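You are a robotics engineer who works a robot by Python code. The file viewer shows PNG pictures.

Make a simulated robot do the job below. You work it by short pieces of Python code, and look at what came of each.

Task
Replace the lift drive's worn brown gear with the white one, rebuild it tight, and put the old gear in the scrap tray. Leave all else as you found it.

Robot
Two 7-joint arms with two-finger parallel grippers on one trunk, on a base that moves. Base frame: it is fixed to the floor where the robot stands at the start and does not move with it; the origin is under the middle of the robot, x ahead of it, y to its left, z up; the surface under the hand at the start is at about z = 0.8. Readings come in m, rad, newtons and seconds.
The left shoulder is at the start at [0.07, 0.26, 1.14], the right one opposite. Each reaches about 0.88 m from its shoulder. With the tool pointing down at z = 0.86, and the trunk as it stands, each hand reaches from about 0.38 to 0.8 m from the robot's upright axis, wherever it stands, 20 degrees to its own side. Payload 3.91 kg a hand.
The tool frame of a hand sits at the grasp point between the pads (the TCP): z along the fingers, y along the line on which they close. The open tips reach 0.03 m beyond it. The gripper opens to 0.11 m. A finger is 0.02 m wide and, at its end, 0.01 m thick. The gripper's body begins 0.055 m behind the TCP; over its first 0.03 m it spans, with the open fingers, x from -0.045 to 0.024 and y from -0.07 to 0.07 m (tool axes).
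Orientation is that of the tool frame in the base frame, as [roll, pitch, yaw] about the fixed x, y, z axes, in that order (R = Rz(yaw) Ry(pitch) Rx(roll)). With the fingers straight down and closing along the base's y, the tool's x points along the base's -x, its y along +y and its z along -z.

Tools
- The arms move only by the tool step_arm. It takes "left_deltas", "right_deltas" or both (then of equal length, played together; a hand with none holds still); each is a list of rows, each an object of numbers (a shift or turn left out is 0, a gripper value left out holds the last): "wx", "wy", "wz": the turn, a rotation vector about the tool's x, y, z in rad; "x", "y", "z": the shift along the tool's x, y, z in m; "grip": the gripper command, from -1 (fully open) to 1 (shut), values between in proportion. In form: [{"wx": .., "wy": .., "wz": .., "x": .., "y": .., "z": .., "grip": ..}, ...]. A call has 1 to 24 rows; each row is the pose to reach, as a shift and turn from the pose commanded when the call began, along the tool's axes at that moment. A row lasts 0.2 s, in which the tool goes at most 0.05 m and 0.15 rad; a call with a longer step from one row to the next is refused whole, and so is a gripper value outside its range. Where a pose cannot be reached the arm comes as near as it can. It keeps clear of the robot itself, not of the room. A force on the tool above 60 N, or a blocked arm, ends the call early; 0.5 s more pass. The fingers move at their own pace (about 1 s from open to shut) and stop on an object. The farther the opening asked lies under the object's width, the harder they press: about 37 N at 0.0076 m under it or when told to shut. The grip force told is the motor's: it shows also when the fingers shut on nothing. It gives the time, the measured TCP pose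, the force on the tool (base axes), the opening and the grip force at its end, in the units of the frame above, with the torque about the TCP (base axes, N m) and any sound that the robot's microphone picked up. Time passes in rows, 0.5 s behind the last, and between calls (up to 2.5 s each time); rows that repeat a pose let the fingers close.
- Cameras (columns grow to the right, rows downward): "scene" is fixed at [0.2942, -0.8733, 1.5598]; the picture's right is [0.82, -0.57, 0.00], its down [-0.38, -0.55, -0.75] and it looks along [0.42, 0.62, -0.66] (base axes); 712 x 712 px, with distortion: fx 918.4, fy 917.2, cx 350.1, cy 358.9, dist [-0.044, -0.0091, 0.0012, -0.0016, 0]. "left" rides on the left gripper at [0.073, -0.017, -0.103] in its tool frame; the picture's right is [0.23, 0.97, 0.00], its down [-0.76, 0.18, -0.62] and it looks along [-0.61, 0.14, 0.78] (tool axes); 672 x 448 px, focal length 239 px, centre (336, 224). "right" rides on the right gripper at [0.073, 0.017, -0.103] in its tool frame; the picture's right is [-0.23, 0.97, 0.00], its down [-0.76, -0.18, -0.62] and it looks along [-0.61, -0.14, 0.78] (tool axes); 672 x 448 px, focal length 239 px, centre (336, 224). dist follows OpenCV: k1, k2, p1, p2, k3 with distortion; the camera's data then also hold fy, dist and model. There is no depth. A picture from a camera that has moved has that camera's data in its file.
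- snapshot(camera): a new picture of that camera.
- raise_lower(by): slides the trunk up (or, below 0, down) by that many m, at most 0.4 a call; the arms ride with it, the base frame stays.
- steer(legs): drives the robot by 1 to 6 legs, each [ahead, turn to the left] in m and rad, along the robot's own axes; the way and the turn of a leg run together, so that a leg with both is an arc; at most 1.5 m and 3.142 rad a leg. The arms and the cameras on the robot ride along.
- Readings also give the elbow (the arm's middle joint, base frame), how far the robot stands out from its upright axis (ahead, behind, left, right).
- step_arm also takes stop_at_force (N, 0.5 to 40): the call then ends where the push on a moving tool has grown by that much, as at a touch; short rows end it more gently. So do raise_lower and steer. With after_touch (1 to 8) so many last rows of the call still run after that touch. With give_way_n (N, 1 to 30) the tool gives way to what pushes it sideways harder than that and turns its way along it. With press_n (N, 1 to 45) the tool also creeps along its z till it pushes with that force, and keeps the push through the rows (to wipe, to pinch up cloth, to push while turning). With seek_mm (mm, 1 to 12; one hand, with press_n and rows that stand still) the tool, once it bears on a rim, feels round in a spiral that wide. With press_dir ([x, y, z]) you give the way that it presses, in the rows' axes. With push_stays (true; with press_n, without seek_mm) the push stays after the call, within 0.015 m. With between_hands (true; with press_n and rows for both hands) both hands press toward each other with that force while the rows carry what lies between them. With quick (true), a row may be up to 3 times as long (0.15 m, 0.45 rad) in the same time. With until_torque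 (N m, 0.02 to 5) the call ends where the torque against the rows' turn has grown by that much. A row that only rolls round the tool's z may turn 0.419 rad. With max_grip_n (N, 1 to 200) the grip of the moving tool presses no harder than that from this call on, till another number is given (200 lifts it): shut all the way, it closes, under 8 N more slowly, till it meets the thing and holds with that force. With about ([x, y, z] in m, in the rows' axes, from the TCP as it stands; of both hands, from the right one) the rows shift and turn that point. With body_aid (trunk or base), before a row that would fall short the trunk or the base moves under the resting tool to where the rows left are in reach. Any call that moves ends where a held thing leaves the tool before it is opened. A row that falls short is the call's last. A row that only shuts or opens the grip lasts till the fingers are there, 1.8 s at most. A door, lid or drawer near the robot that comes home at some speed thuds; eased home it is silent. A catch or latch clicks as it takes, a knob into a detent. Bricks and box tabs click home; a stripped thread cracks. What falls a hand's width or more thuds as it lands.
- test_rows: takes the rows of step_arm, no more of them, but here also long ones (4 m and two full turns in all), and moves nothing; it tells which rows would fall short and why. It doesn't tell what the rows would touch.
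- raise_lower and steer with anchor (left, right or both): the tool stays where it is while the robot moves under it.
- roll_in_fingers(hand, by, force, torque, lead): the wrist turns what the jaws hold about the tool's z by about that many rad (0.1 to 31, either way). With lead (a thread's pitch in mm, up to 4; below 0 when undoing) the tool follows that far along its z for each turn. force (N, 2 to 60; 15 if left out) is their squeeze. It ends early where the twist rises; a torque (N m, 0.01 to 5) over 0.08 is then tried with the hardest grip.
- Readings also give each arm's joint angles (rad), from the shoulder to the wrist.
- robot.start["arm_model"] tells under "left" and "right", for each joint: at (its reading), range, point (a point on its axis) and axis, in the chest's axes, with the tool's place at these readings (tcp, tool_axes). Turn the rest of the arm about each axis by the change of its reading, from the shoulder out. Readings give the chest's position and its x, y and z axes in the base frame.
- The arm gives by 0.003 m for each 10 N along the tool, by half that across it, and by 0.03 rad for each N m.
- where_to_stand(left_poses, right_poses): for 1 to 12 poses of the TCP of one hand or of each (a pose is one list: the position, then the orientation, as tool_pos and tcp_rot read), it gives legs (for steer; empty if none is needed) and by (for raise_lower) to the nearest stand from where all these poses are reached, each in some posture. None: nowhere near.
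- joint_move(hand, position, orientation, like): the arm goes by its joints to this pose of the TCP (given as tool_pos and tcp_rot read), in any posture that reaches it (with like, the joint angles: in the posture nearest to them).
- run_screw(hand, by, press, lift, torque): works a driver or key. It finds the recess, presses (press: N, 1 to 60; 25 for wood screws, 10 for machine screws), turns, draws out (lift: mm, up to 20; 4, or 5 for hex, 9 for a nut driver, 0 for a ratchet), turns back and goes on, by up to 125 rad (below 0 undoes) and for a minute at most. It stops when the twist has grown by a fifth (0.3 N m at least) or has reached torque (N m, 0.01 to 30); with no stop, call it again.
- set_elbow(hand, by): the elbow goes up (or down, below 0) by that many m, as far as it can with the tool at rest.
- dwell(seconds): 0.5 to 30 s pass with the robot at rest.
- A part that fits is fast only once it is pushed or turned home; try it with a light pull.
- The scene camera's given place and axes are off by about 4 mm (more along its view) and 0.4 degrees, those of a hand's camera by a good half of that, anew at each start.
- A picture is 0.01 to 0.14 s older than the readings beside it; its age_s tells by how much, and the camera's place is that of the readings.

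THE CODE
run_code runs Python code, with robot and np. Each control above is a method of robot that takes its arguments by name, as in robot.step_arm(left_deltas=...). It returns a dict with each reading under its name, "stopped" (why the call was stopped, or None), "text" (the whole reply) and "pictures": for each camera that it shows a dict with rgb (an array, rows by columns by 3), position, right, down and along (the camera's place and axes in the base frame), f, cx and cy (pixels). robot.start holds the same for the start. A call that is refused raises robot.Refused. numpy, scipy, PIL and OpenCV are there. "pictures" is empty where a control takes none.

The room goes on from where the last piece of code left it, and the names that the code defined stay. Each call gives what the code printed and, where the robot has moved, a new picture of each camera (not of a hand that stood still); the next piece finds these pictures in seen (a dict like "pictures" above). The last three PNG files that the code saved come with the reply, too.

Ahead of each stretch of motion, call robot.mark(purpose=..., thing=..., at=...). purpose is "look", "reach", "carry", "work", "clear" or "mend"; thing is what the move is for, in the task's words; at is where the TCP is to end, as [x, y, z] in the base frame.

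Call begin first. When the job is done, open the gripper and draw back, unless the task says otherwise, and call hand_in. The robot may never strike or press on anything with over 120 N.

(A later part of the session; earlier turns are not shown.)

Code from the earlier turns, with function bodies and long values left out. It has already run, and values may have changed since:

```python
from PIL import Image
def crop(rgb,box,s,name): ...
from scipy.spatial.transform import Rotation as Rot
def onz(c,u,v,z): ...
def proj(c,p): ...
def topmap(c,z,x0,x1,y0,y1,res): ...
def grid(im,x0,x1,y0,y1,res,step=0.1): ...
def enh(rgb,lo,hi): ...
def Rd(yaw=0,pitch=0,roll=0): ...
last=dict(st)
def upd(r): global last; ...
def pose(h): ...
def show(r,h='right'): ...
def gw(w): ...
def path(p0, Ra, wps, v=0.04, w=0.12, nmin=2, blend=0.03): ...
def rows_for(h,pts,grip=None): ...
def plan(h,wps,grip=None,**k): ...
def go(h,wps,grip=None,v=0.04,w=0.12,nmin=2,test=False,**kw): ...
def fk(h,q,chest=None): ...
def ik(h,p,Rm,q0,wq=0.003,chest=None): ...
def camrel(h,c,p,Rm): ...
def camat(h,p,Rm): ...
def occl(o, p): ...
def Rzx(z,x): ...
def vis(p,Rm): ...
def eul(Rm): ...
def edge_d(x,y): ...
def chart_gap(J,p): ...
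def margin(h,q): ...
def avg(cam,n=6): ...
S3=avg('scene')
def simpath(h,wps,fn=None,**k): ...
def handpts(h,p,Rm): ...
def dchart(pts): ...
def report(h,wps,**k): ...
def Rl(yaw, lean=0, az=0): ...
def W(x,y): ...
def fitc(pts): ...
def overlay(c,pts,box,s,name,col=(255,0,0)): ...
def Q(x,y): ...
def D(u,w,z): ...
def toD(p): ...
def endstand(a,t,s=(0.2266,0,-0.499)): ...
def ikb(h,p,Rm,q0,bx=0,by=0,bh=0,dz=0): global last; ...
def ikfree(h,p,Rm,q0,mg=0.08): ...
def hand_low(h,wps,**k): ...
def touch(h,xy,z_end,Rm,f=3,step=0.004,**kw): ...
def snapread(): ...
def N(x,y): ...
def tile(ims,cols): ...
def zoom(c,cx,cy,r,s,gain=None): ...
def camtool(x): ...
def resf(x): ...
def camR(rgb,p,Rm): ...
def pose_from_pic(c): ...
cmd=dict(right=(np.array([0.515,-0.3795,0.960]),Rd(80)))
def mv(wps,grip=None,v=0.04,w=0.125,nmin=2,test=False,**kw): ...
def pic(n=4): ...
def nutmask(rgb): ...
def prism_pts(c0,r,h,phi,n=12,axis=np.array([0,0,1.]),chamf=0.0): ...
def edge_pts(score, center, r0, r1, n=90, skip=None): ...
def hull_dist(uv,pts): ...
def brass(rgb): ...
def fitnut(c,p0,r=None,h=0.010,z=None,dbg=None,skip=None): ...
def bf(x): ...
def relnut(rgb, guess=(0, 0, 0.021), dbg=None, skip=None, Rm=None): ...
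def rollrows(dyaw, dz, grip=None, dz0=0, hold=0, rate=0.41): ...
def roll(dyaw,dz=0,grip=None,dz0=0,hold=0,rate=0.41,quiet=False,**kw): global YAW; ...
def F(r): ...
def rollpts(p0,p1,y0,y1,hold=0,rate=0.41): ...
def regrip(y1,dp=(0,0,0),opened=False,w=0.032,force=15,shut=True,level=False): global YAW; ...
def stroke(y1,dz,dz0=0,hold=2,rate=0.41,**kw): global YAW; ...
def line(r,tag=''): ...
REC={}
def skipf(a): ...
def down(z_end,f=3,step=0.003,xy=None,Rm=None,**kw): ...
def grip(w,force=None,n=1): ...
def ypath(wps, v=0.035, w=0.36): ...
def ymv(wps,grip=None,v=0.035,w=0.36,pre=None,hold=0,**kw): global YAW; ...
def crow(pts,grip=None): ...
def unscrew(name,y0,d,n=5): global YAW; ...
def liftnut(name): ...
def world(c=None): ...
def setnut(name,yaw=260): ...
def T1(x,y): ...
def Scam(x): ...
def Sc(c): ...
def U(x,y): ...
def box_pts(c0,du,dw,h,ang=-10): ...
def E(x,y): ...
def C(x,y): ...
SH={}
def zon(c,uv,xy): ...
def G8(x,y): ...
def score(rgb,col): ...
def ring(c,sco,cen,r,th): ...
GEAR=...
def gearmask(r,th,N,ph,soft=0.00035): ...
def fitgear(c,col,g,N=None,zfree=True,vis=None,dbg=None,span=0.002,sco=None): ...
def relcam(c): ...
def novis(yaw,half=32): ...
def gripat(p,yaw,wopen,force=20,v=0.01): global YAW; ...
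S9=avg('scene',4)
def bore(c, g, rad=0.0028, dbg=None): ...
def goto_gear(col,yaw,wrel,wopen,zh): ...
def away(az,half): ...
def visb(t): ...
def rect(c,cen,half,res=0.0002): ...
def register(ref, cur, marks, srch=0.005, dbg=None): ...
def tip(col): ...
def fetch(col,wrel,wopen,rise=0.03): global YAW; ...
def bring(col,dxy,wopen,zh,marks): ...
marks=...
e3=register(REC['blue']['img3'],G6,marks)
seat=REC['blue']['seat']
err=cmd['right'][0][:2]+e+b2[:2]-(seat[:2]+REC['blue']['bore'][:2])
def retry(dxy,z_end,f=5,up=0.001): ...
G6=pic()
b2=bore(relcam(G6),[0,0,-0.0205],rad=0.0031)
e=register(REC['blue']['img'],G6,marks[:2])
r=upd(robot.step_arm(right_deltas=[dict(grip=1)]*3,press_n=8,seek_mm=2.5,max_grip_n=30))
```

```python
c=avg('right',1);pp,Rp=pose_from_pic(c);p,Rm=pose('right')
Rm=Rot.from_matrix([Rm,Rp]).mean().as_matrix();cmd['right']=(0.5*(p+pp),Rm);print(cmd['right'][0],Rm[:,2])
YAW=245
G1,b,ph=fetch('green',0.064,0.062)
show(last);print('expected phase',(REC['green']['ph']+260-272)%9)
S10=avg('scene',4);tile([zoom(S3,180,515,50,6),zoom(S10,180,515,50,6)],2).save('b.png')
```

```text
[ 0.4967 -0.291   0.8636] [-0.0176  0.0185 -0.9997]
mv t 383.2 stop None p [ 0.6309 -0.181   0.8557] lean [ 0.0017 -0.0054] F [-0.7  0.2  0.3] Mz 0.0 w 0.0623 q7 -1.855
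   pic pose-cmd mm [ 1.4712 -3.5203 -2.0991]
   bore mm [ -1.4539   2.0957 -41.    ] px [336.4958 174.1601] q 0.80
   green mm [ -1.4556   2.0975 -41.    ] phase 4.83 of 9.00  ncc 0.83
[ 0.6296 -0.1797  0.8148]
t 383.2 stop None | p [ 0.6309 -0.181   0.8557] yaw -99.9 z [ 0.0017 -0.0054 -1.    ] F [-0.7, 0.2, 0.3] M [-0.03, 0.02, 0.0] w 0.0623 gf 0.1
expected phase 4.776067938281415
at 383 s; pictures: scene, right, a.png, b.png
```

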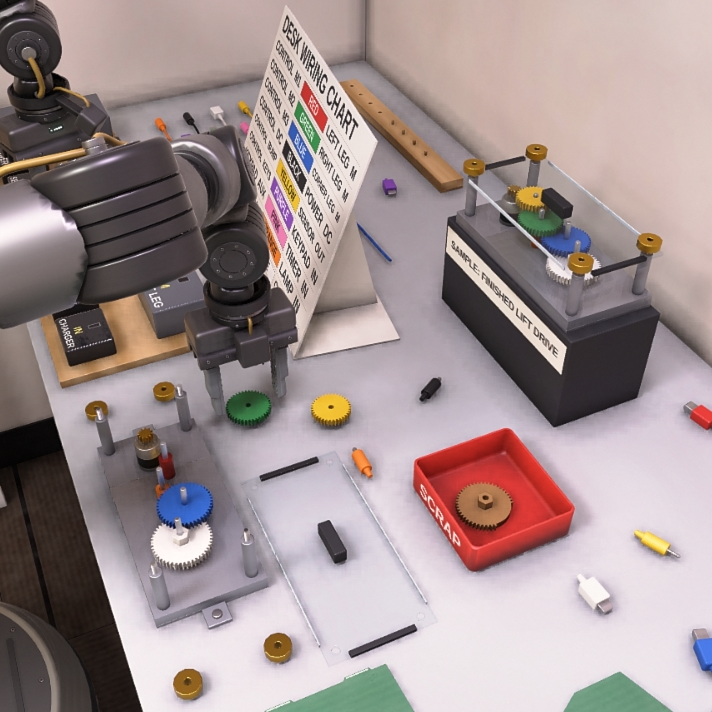

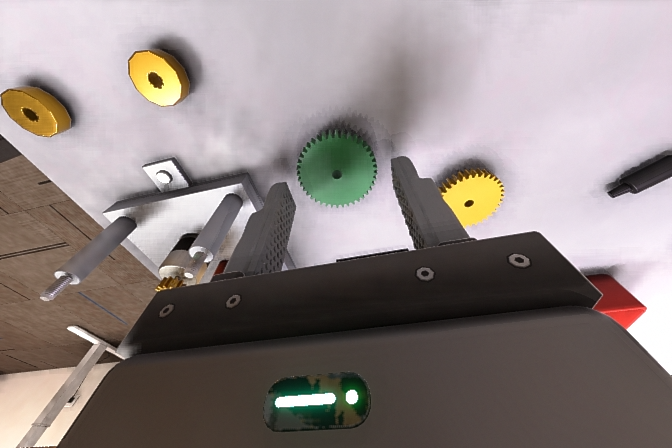

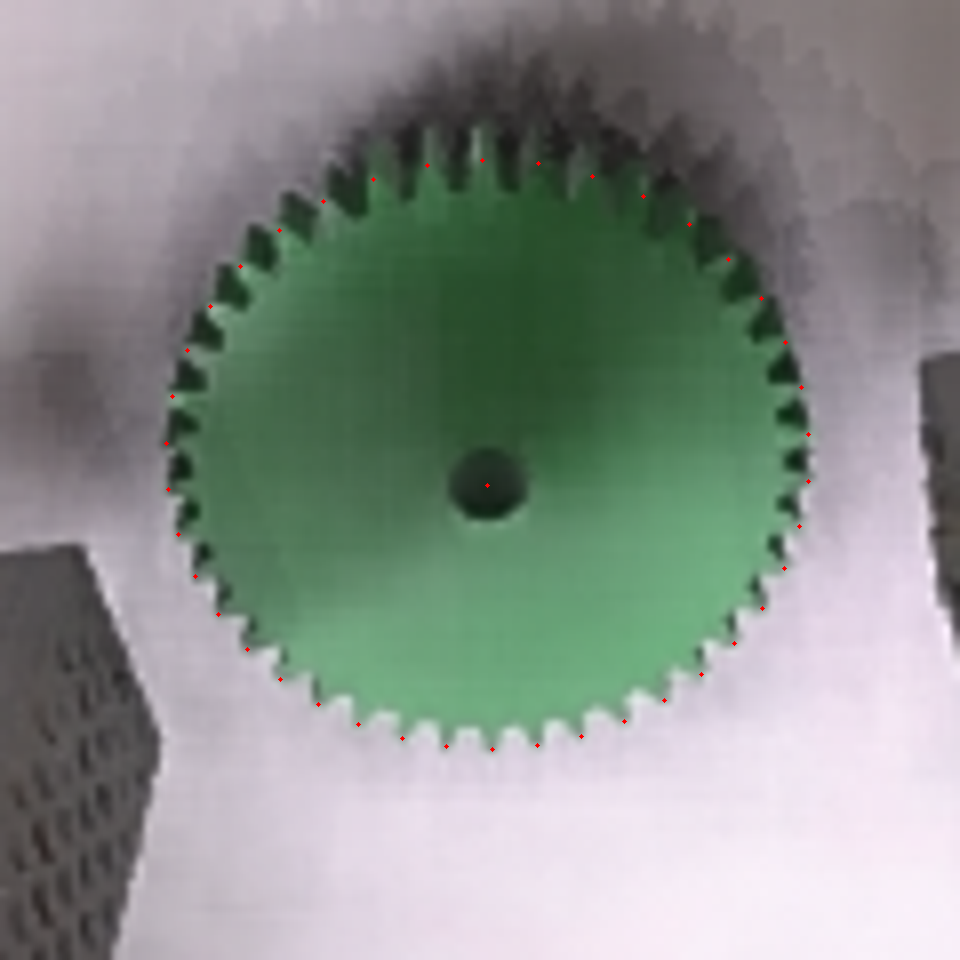

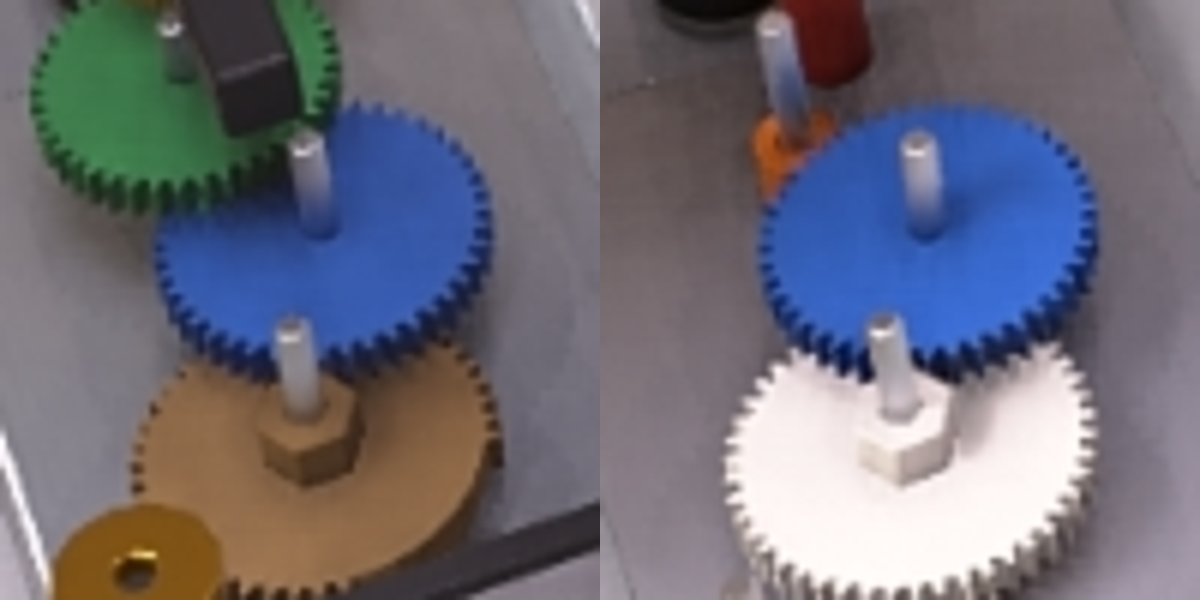

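```python
cmd['right']=(cmd['right'][0]+[0.001,-0.0022,-0.002],cmd['right'][1])
g=relcam(G1);b=bore(g,[0,0.002,0.817-cmd['right'][0][2]],rad=0.0031);print(cmd['right'][0][:2]+b[:2],REC['green']['park'])
mg=[(tip('yellow'),0.0035),(np.r_[SH['yellow'][:2],0.844],0.007),(D(-0.0065,0.0745,0.861),0.009)]
G5,err=bring('green',b[:2]-[0,0.0006],0.06,0.907,mg)
```

```text
bore mm [ -1.0593   3.0418 -39.    ] px [336.484  174.1417] q 0.80
[ 0.6298 -0.1786] [ 0.6299 -0.1794  0.8375]
grip t 385.2 stop None p [ 0.6297 -0.1788  0.8383] lean [ 0.0017 -0.0054] F [ 0.02 -0.01  0.11] Mz 0.03 w 0.047 q7 -1.852
   gf 17.2
   pic pose-cmd mm [-0.2728 -0.054   0.5249]
   bore mm [  0.4309   1.4283 -20.5   ] px [339.8542 190.0058] q 0.72
   green mm [  0.3452   1.5636 -20.5   ] phase 4.77 of 9.00  ncc 0.76
   phase slip -0.0037073583920879116
mv t 387.5 stop None p [ 0.4889 -0.2513  0.9294] lean [0.0046 0.0001] F [ 0.3  0.1 -0.6] Mz -0.01 w 0.047 q7 -1.782
   read-cmd mm [0.7773 2.1381 2.4   ]
mv t 388.7 stop None p [ 0.4888 -0.2511  0.9081] lean [0.0086 0.0003] F [ 0.6 -0.8 -0.8] Mz 0.0 w 0.047 q7 -1.791
   read-cmd mm [0.6773 2.3381 1.1   ]
   pic pose-cmd mm [ 1.3689  0.1293 -0.4776]
   bore mm [  0.0921   1.5869 -20.5   ] px [339.7693 189.8696] q 1.41
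   mark [0.007 0.049 0.864] hand off mm [1.8 0.6] ncc 0.52
   mark [0.007 0.049 0.844] hand off mm [1.8 0.2] ncc 0.76
   mark [-0.006  0.074  0.861] hand off mm [2.  0.8] ncc 0.85
   mark [0.007 0.049 0.864] hand off mm [2.2 1.2] ncc 0.57
   mark [0.007 0.049 0.844] hand off mm [2.2 1.4] ncc 0.84
   mark [-0.006  0.074  0.861] hand off mm [2.2 1.4] ncc 0.87
bore off mm [1.7677 0.7002] by lifted ref [2.1677 1.5002]
at 389 s; pictures: scene, right, a.png
```

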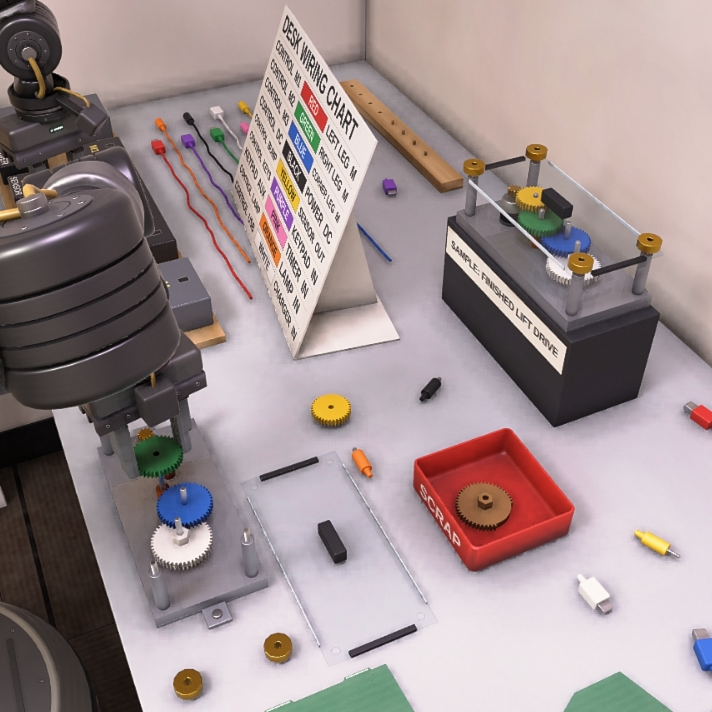

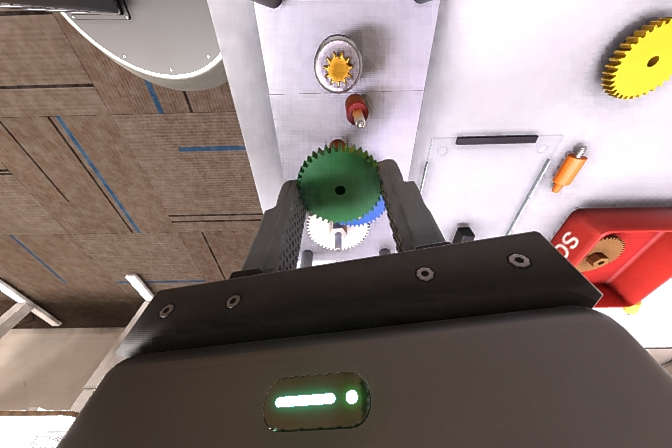

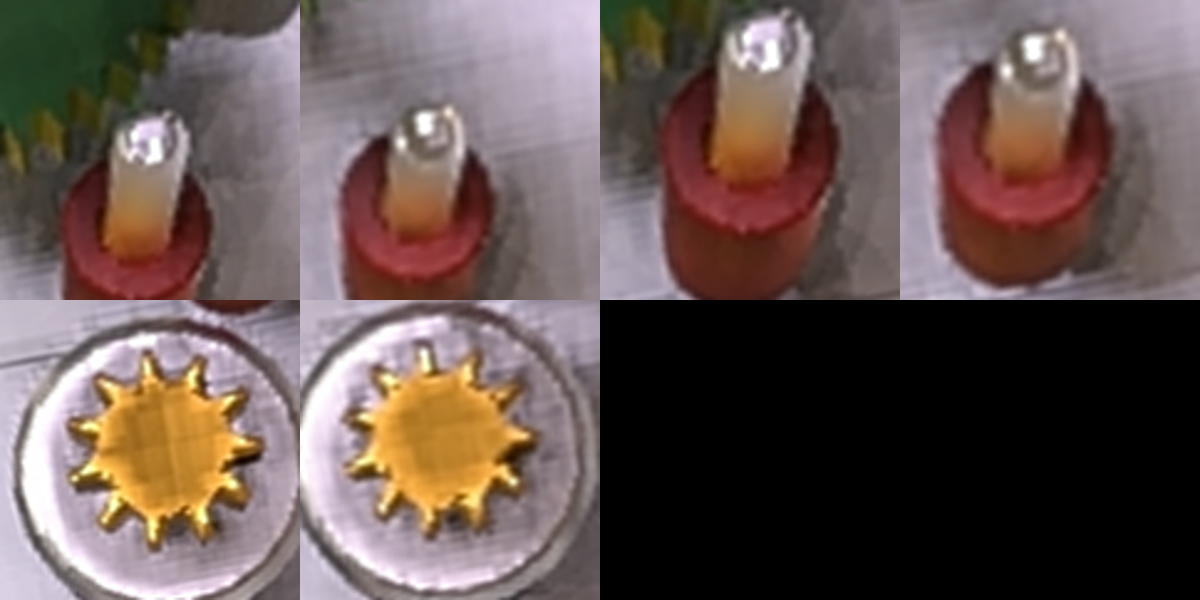

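```python
def insert(dxy,z_end,f=10):
    p,R1=cmd['right'];xy=p[:2]+dxy
    pts=[(np.r_[xy,p[2]-0.001],R1,0),(np.r_[xy,p[2]-0.002],R1,0)]+[(np.r_[xy,z],R1,0) for z in np.linspace(p[2]-0.004,z_end,max(2,int((p[2]-z_end)/0.003)))]
    r=upd(robot.step_arm(right_deltas=crow(pts,1),stop_at_force=f,max_grip_n=30));line(r,'down')
    cmd['right']=(np.r_[xy,z_end if r['stopped'] is None else pose('right')[0][2]],R1);return r
r=insert(np.array([-0.0014,-0.0013]),0.867)
G6=pic(); print(world(),REC['green']['world'])
tile([zoom(REC['green']['img'],340,195,60,5),zoom(G6,340,195,60,5)],2).save('a.png')
```

```text
down t 390.5 stop stopped in row 6 (right hand): the force on the tool changed by as much as was asked; the commanded pose now lies on the row's line, as far along as the tool got p [ 0.4868 -0.2518  0.9042] lean [0.0086 0.0003] F [-0.2 -0.3  1.6] Mz 0.03 w 0.0465 q7 -1.787
   pic pose-cmd mm [-1.1474 -0.0269 -1.1627]
[ 0.4863 -0.253   0.9037] [ 0.4882 -0.2525  0.8726]
at 390 s; pictures: scene, right, a.png
```

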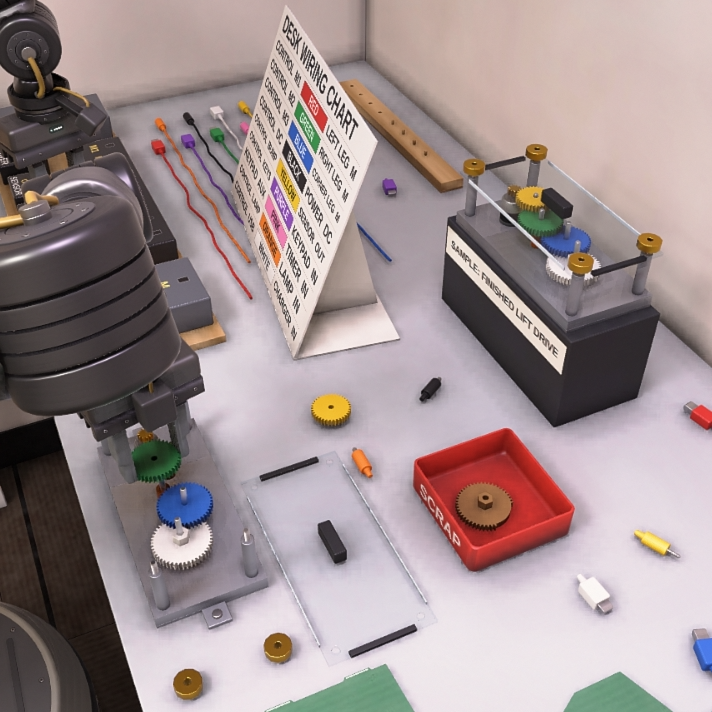

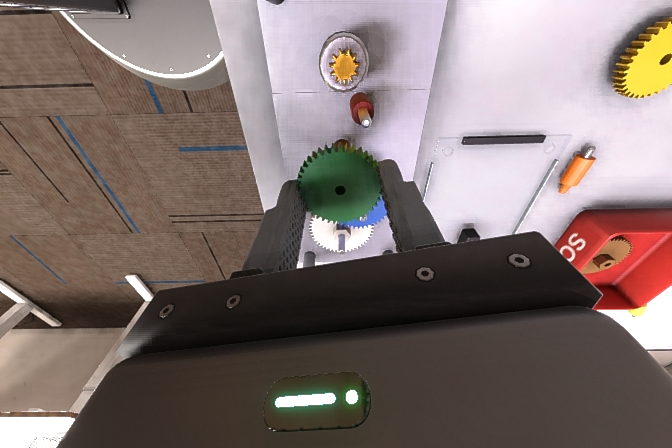

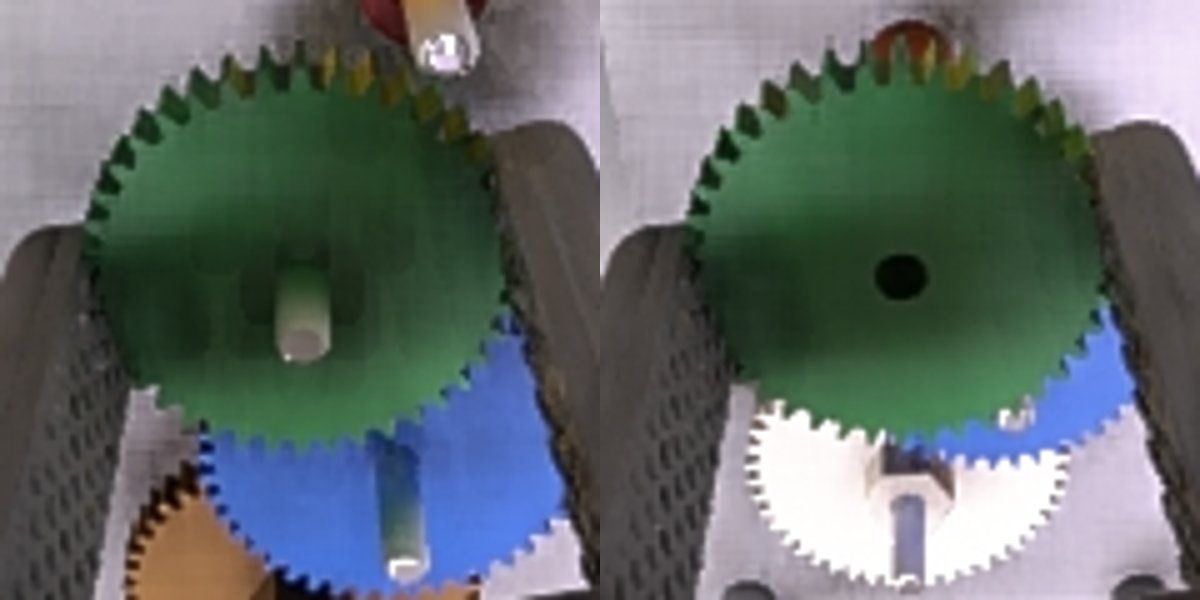

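```python
import inspect
G7=pic()
b2=bore(relcam(G7),[0,0,-0.0205],rad=0.0031,dbg='b.png')
e=register(REC['green']['img'],G7,mg,dbg='a.png');e3=register(REC['green']['img3'],G7,mg)
err=cmd['right'][0][:2]+e+b2[:2]-(REC['green']['seat'][:2]+REC['green']['bore'][:2]);print('bore off mm',err*1000,(err-e+e3)*1000)
Image.fromarray(G7['rgb'].astype(np.uint8)).resize((1344,896),Image.LANCZOS).save('c.png')
print(pose('right')[0], last['text'])
```

```text
   pic pose-cmd mm [-1.1474 -0.0269 -1.1627]
   bore mm [  0.0988   1.5867 -20.5   ] px [339.7806 189.868 ] q 1.33
   mark [0.007 0.049 0.864] hand off mm [-0.2  1.2] ncc 0.80
   mark [0.007 0.049 0.844] hand off mm [-0.2  1. ] ncc 0.82
   mark [-0.006  0.074  0.861] hand off mm [0.2 1.4] ncc 0.83
   mark [0.007 0.049 0.864] hand off mm [0.2 1.8] ncc 0.90
   mark [0.007 0.049 0.844] hand off mm [-0.   2.2] ncc 0.91
   mark [-0.006  0.074  0.861] hand off mm [0.4 2. ] ncc 0.89
bore off mm [-1.6256  0.0001] [-1.2256  0.8001]
[ 0.4868 -0.2518  0.9042] time_s: 390.5
left_tool_pos: [0.5652, 0.145, 0.9719]
left_tcp_rot: [-3.141, -0.003, -1.441]
left_contact_force: [0.2, 0.1, -0.6]
left_moment: [-0.01, 0.01, 0.0]
left_grip_width: 0.0347
left_finger_force: 0.0
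left_joint angles: [2.077, 0.501, -1.937, 2.19, -1.222, 0.293, -1.148]
left_elbow: [0.5574, 0.3751, 1.3037]
right_tool_pos: [0.4868, -0.2518, 0.9042]
right_tcp_rot: [3.133, 0.0, 1.604]
right_contact_force: [-0.2, -0.3, 1.6]
right_moment: [0.01, -0.01, 0.03]
right_grip_width: 0.0465
right_finger_force: 29.0
right_joint angles: [1.916, 0.548, -1.986, 2.18, -1.216, 0.106, -1.787]
right_elbow: [0.3988, -0.456, 1.2472]
right joints allow a turn about the tool's z of: [4.712, -1.222]
trunk travel left (down, up): [-0.655, 0.285]
robot x, y, heading: [0.0999, 0.0478, -0.202]
stands out: [0.497, 0.284, 0.489, 0.508]
chest position: [0.1017, 0.0458, 1.1454]
chest axes: [[0.9792, -0.2028, 0.0002], [0.2028, 0.9792, -0.0001], [-0.0002, 0.0002, 1.0]]
stopped in row 6 (right hand): the force on the tool changed by as much as was asked; the commanded pose now lies on the row's line, as far along as the tool got
at 390 s; pictures: b.png, a.png, c.png
```

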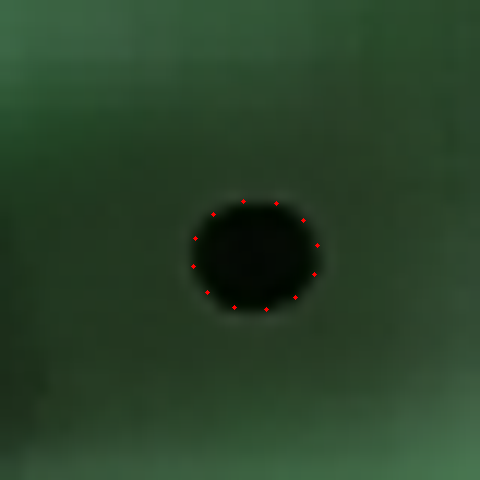

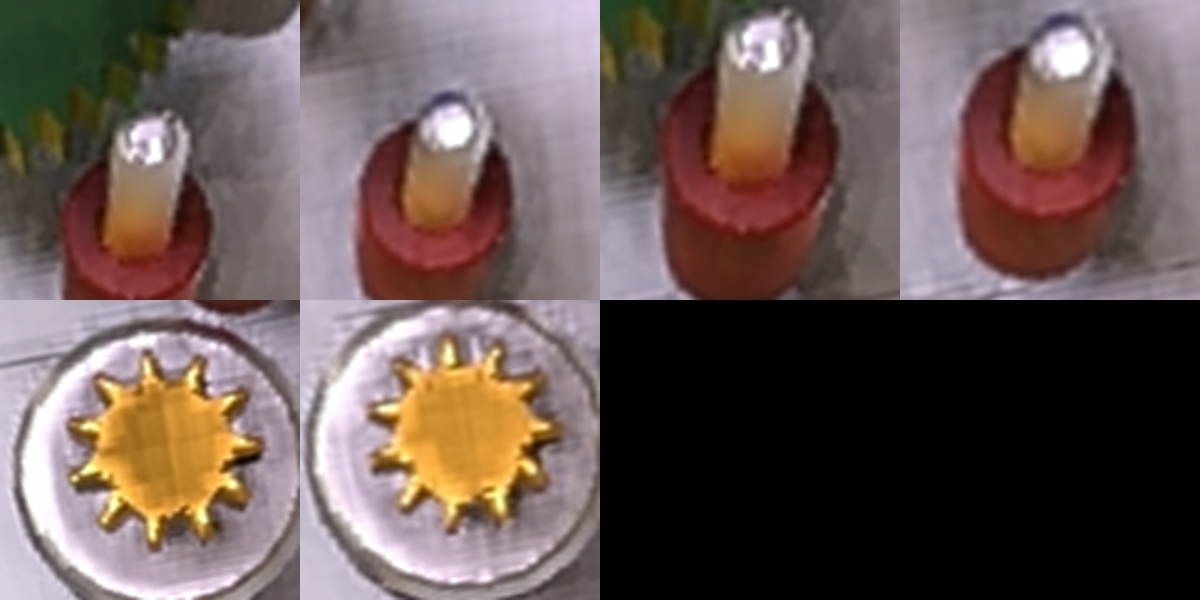

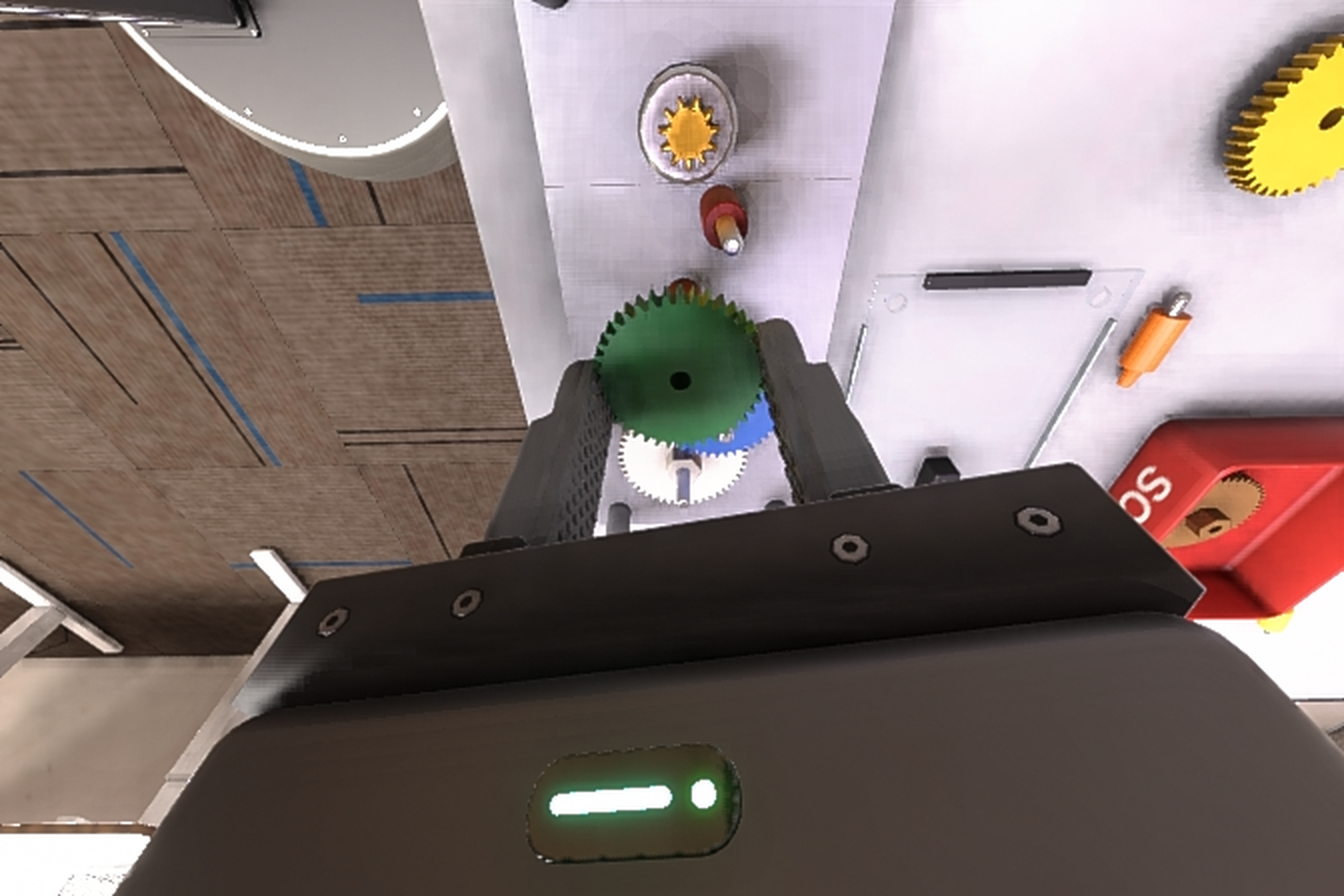

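```python
robot.mark(purpose='work',thing='green gear',at=[0.4882,-0.2525,0.8725])
r=retry(np.array([0.0014,0.0]),0.868,f=10)
print(r['text'])
G7=pic()
b2=bore(relcam(G7),[0,0,-0.0205],rad=0.0031)
e=register(REC['green']['img'],G7,mg,dbg='a.png');e3=register(REC['green']['img3'],G7,mg)
err=cmd['right'][0][:2]+e+b2[:2]-(REC['green']['seat'][:2]+REC['green']['bore'][:2]);print('bore off mm',err*1000,(err-e+e3)*1000)
```

```text
down t 392.2 stop stopped in row 6 (right hand): the force on the tool changed by as much as was asked; the commanded pose now lies on the row's line, as far along as the tool got p [ 0.4876 -0.2536  0.9033] lean [0.0046 0.0001] F [-0.1  0.  -0.7] Mz 0.01 w 0.0465 q7 -1.792
time_s: 392.2
left_tool_pos: [0.5657, 0.1445, 0.9717]
left_tcp_rot: [3.14, -0.001, -1.441]
left_contact_force: [-0.1, 0.3, -0.2]
left_moment: [0.0, 0.02, 0.04]
left_grip_width: 0.0347
left_finger_force: 0.0
left_joint angles: [2.077, 0.501, -1.937, 2.19, -1.222, 0.293, -1.148]
left_elbow: [0.5574, 0.3751, 1.3037]
right_tool_pos: [0.4876, -0.2536, 0.9033]
right_tcp_rot: [3.137, 0.0, 1.602]
right_contact_force: [-0.1, 0.0, -0.7]
right_moment: [-0.02, -0.03, 0.01]
right_grip_width: 0.0465
right_finger_force: 28.8
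right_joint angles: [1.913, 0.548, -1.984, 2.173, -1.218, 0.106, -1.792]
right_elbow: [0.3992, -0.4585, 1.2459]
right joints allow a turn about the tool's z of: [4.712, -1.222]
trunk travel left (down, up): [-0.655, 0.285]
robot x, y, heading: [0.1, 0.0478, -0.202]
stands out: [0.499, 0.284, 0.489, 0.508]
chest position: [0.1013, 0.0455, 1.1449]
chest axes: [[0.9792, -0.2029, -0.0004], [0.2029, 0.9792, 0.0003], [0.0004, -0.0003, 1.0]]
stopped in row 6 (right hand): the force on the tool changed by as much as was asked; the commanded pose now lies on the row's line, as far along as the tool got
   pic pose-cmd mm [ 1.3413  0.291  -0.4602]
   bore mm [  0.0967   1.585  -20.5   ] px [339.7777 189.8711] q 1.41
   mark [0.007 0.049 0.864] hand off mm [-0.4  0.8] ncc 0.82
   mark [0.007 0.049 0.844] hand off mm [-0.4  0.8] ncc 0.80
   mark [-0.006  0.074  0.861] hand off mm [-0.   1.2] ncc 0.84
   mark [0.007 0.049 0.864] hand off mm [-0.   1.4] ncc 0.93
   mark [0.007 0.049 0.844] hand off mm [-0.   1.8] ncc 0.93
   mark [-0.006  0.074  0.861] hand off mm [0.2 1.8] ncc 0.88
bore off mm [-0.4277 -0.4017] [-0.0277  0.5983]
at 392 s; pictures: scene, a.png
```

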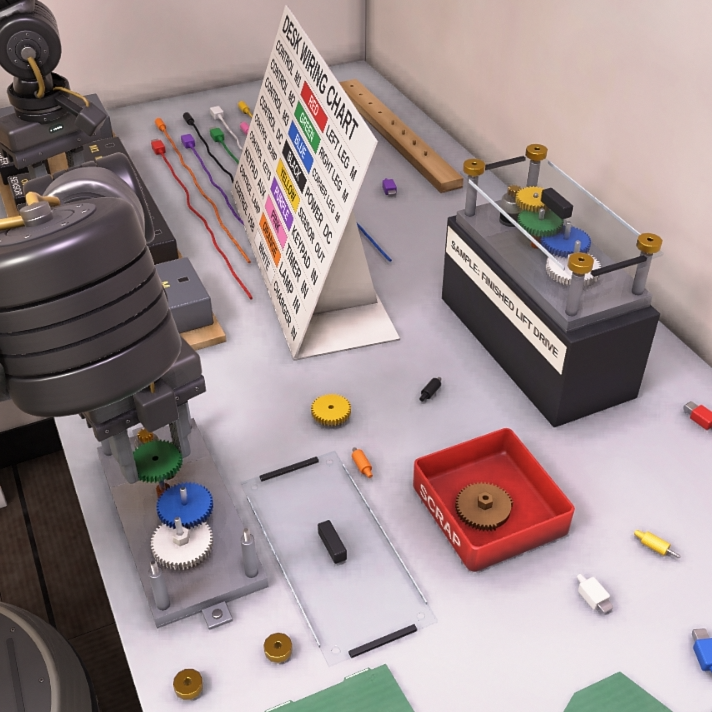

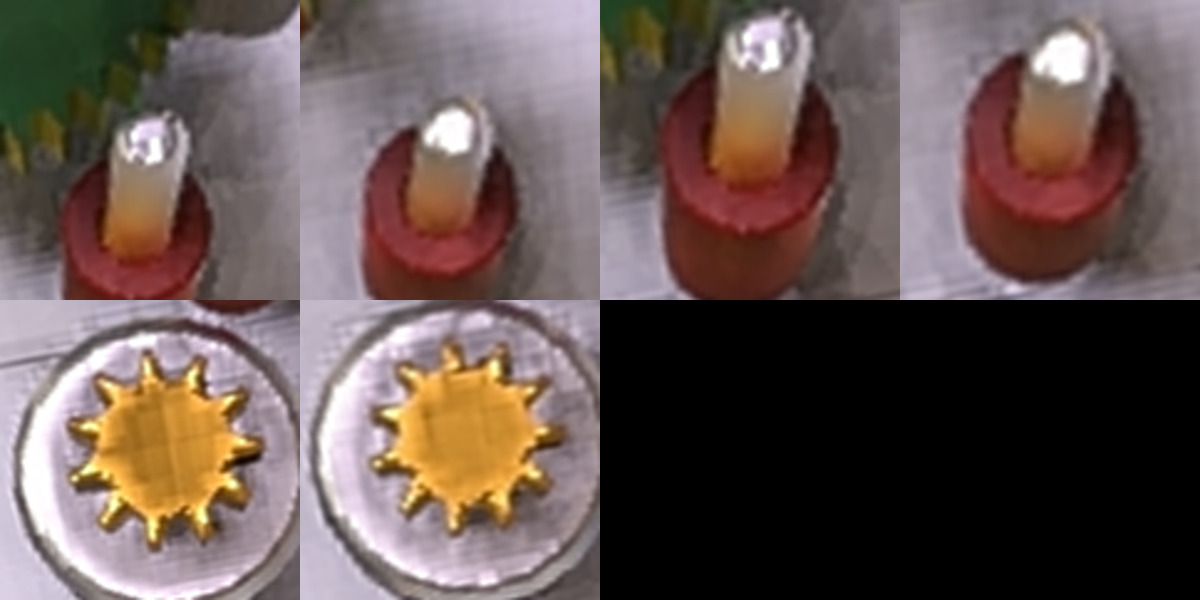

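```python
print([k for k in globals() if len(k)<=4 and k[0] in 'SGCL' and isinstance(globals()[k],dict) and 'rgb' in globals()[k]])
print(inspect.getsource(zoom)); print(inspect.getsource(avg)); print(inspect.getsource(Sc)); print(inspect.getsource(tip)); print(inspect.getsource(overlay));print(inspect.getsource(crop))
Sn=avg('scene',10)
box=(130,430,200,520)
Image.fromarray(np.clip(255*(Sn['rgb']/255.)**0.7,0,255).astype(np.uint8)).crop(box).resize((70*12,90*12),Image.BICUBIC).save('a.png')
print({k:(v if not isinstance(v,dict) else 'img') for k,v in REC['green'].items()})
print(SH,GEAR)
```

```text
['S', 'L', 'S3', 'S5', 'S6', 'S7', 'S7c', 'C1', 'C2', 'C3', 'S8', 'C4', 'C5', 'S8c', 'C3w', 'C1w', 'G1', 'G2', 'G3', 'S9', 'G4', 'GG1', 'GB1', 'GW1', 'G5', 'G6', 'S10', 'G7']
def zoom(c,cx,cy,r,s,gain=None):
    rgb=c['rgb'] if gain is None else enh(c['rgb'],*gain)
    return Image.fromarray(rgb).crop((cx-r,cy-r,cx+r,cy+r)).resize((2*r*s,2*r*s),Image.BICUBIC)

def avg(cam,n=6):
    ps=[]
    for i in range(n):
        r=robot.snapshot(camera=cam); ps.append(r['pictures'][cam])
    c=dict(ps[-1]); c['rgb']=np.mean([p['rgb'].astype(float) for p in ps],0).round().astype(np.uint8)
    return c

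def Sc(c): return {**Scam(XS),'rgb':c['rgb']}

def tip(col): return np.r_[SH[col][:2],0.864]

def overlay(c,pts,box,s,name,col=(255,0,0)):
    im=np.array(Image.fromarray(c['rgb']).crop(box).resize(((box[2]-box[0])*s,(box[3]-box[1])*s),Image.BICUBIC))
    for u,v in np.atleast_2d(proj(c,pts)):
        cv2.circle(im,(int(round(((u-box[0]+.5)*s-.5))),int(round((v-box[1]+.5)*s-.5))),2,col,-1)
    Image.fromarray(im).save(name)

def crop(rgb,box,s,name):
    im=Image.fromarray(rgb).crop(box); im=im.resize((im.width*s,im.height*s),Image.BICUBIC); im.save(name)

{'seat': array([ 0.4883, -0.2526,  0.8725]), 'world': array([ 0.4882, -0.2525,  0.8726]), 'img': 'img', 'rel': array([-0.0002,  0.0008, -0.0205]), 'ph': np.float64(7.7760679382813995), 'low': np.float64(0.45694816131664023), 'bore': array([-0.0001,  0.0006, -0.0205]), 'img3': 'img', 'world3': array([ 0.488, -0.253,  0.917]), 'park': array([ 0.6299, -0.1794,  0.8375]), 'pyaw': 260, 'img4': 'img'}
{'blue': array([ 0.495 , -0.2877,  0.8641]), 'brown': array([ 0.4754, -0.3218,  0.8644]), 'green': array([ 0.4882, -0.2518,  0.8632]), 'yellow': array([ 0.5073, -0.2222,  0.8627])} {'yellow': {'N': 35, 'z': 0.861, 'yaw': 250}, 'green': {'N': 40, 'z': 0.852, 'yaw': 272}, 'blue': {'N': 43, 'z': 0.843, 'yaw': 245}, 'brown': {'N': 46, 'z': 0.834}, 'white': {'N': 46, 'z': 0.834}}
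at 392 s; pictures: a.png
```

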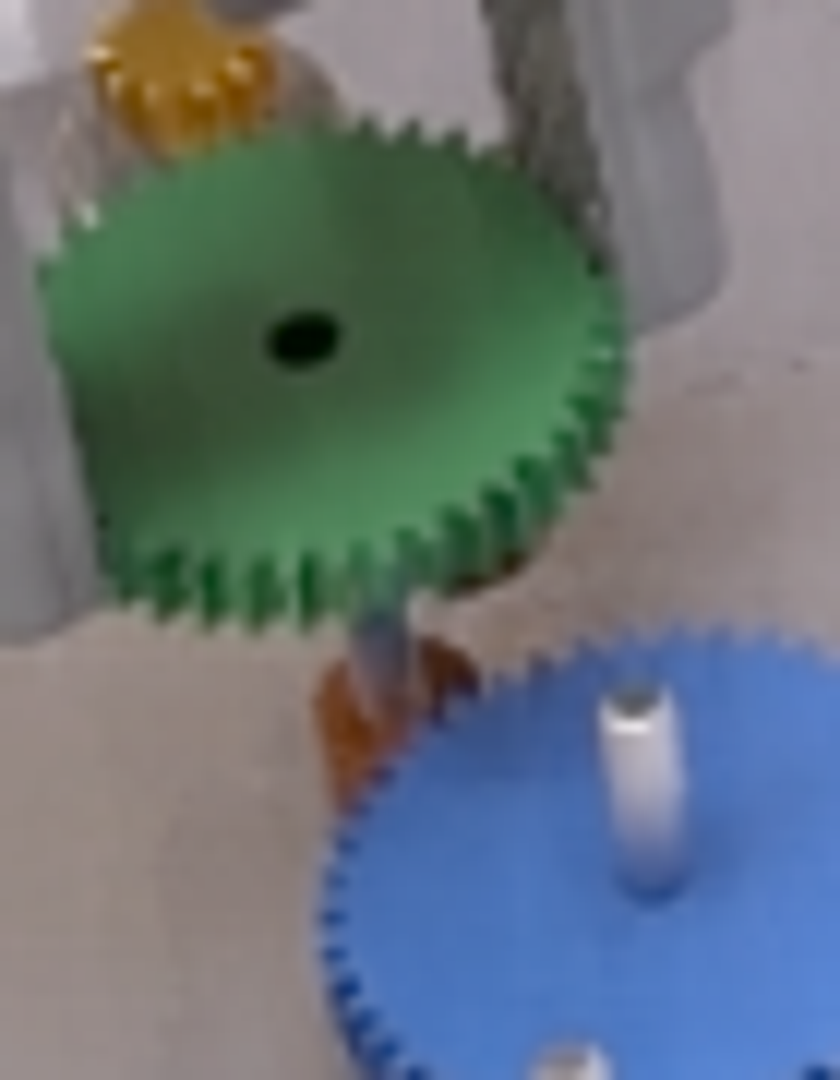

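```python
box=(145,465,190,510)
def cz(c,box,s=12,g=0.7): return Image.fromarray(np.clip(255*(c['rgb']/255.)**g,0,255).astype(np.uint8)).crop(box).resize(((box[2]-box[0])*s,(box[3]-box[1])*s),Image.BICUBIC)
tile([cz(S9,box),cz(S10,box),cz(Sn,box)],3).save('a.png')
print(proj(Sc(Sn),np.array([tip('green'),tip('green')-[0,0,0.01],tip('green')-[0,0,0.02],tip('green')-[0,0,0.03],tip('green')+[0,0,0.019]])))
b=bore(Sc(Sn),[0.4882,-0.252,0.883],rad=0.0031)
box=(325,130,365,170)
tile([cz(G5,box),cz(G6,box),cz(G7,box)],3).save('b.png')
```

```text
[[158.0723 467.8841]
 [159.4475 474.4682]
 [160.8041 480.9587]
 [162.1423 487.3574]
 [155.4065 455.1095]]
   bore mm [ 485.9276 -254.6344  883.    ] px [154.5644 457.8007] q 1.05
at 392 s; pictures: a.png, b.png
```

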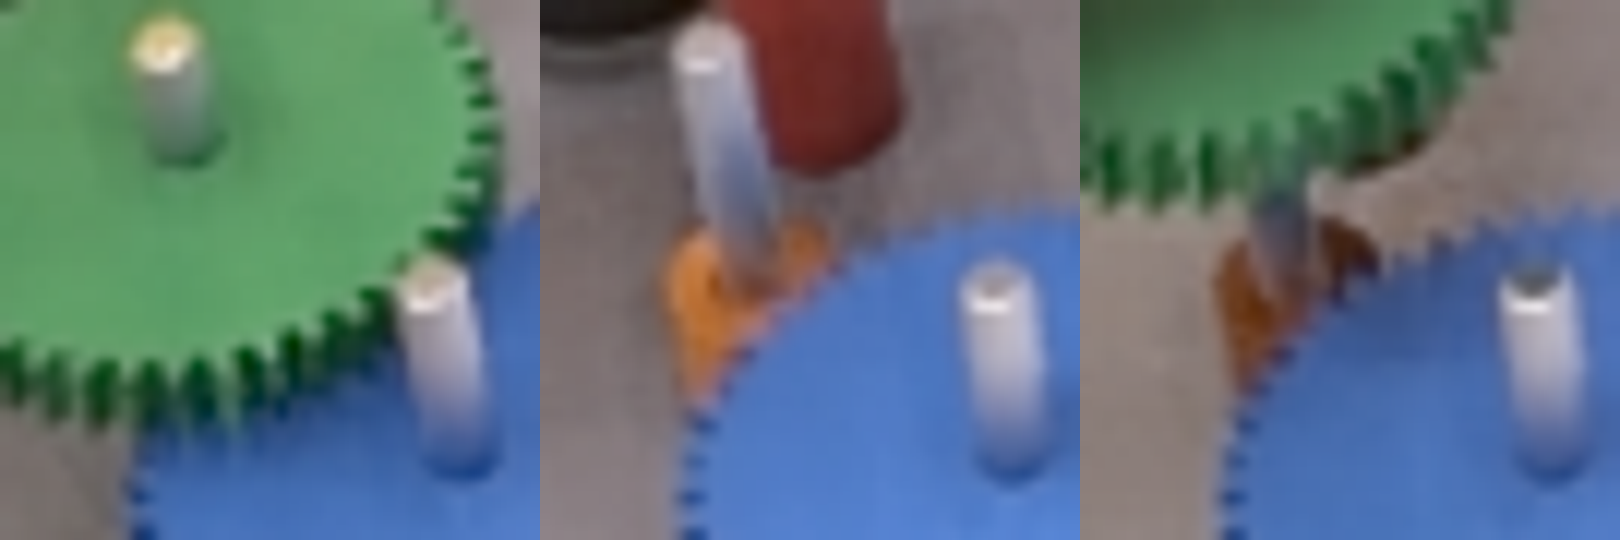

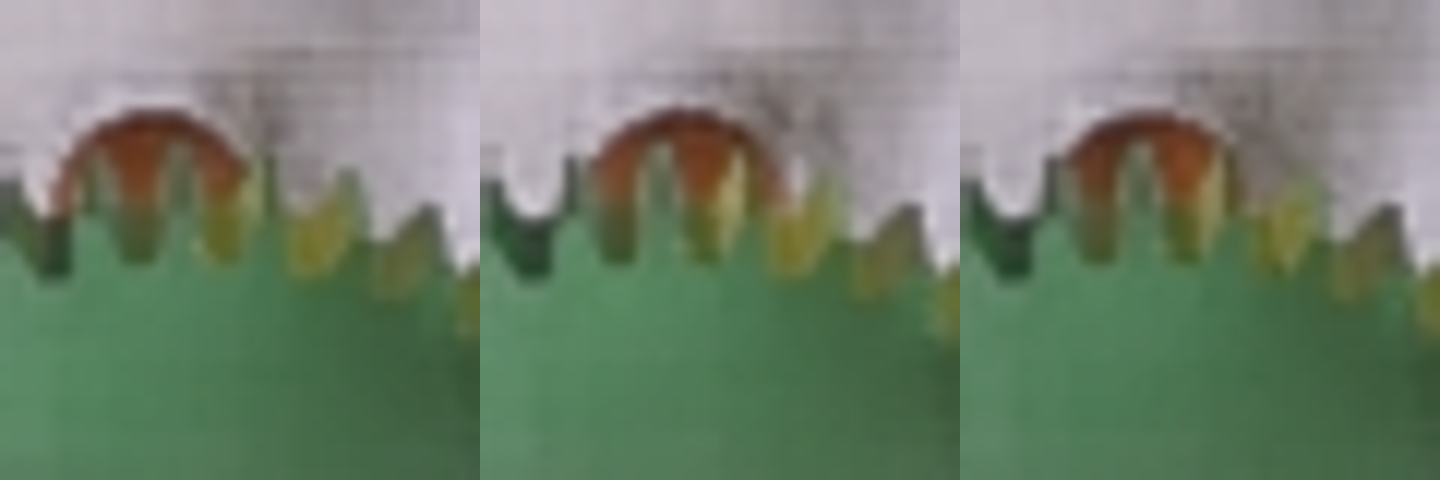

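```python
for nm,G in [('ref',REC['green']['img']),('ref3',REC['green']['img3']),('ref4',REC['green']['img4']),('G5',G5),('G6',G6),('G7',G7)]:
    print(nm)
    try:
        g=relcam(G); b=bore(g,[0,0,-0.0205],rad=0.0031)
        fitgear(g,'green',b,vis=novis(272 if nm!='ref4' else 260,20),zfree=True)
    except Exception as e: print(e)
```

```text
ref
   bore mm [  0.7847   4.3207 -20.5   ] px [340.0842 185.659 ] q 0.41
   green mm [  1.7459   1.4187 -20.511 ] phase 3.61 of 9.00  ncc 0.59
ref3
   bore mm [ -0.091    0.6052 -20.5   ] px [339.7671 191.3379] q 1.34
   green mm [ -0.252    0.4702 -21.1395] phase 7.88 of 9.00  ncc 0.68
ref4
   bore mm [ -0.1455   0.5802 -20.5   ] px [339.6843 191.389 ] q 0.70
   green mm [ -0.1827   0.4596 -20.9198] phase 7.61 of 9.00  ncc 0.80
G5
   bore mm [  0.0921   1.5869 -20.5   ] px [339.7693 189.8696] q 1.41
   green mm [ -0.2016   0.3603 -22.8139] phase 7.90 of 9.00  ncc 0.57
G6
   bore mm [  0.0949   1.5922 -20.5   ] px [339.7724 189.8611] q 1.33
   green mm [ -0.2356   0.4119 -22.8707] phase 7.85 of 9.00  ncc 0.56
G7
   bore mm [  0.0967   1.585  -20.5   ] px [339.7777 189.8711] q 1.41
   green mm [ -0.2179   0.3122 -22.9621] phase 7.80 of 9.00  ncc 0.57
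at 392 s; pictures: none, as the robot has not moved
```

```python
vis=lambda t:(np.abs(((t-2)+90)%180-90)>35)
for nm,c,z in [('S9',S9,0.852),('Sn',Sn,0.8805),('Sn',Sn,0.8815)]:
    print(nm); fitgear(Sc(c),'green',np.array([0.488,-0.2525,z]),vis=vis,zfree=False,span=0.003,dbg='a.png' if nm=='S9' else 'b.png')
b=bore(Sc(Sn),[0.4882,-0.252,0.881],rad=0.0031)
print(onz(Sc(S9),158.1,468.3,0.864),onz(Sc(S9),158.7,468.7,0.864))
```

```text
S9
   green mm [ 488.1009 -253.0087  852.    ] phase 7.98 of 9.00  ncc 0.71
Sn
   green mm [ 484.9485 -252.5128  880.5   ] phase 2.49 of 9.00  ncc 0.38
Sn
   green mm [ 488.5619 -253.1507  881.5   ] phase 3.16 of 9.00  ncc 0.40
   bore mm [ 486.5197 -252.7482  881.    ] px [154.5693 457.7562] q 1.05
[ 0.488  -0.2523  0.864 ] [ 0.4882 -0.2531  0.864 ]
at 392 s; pictures: a.png, b.png
```

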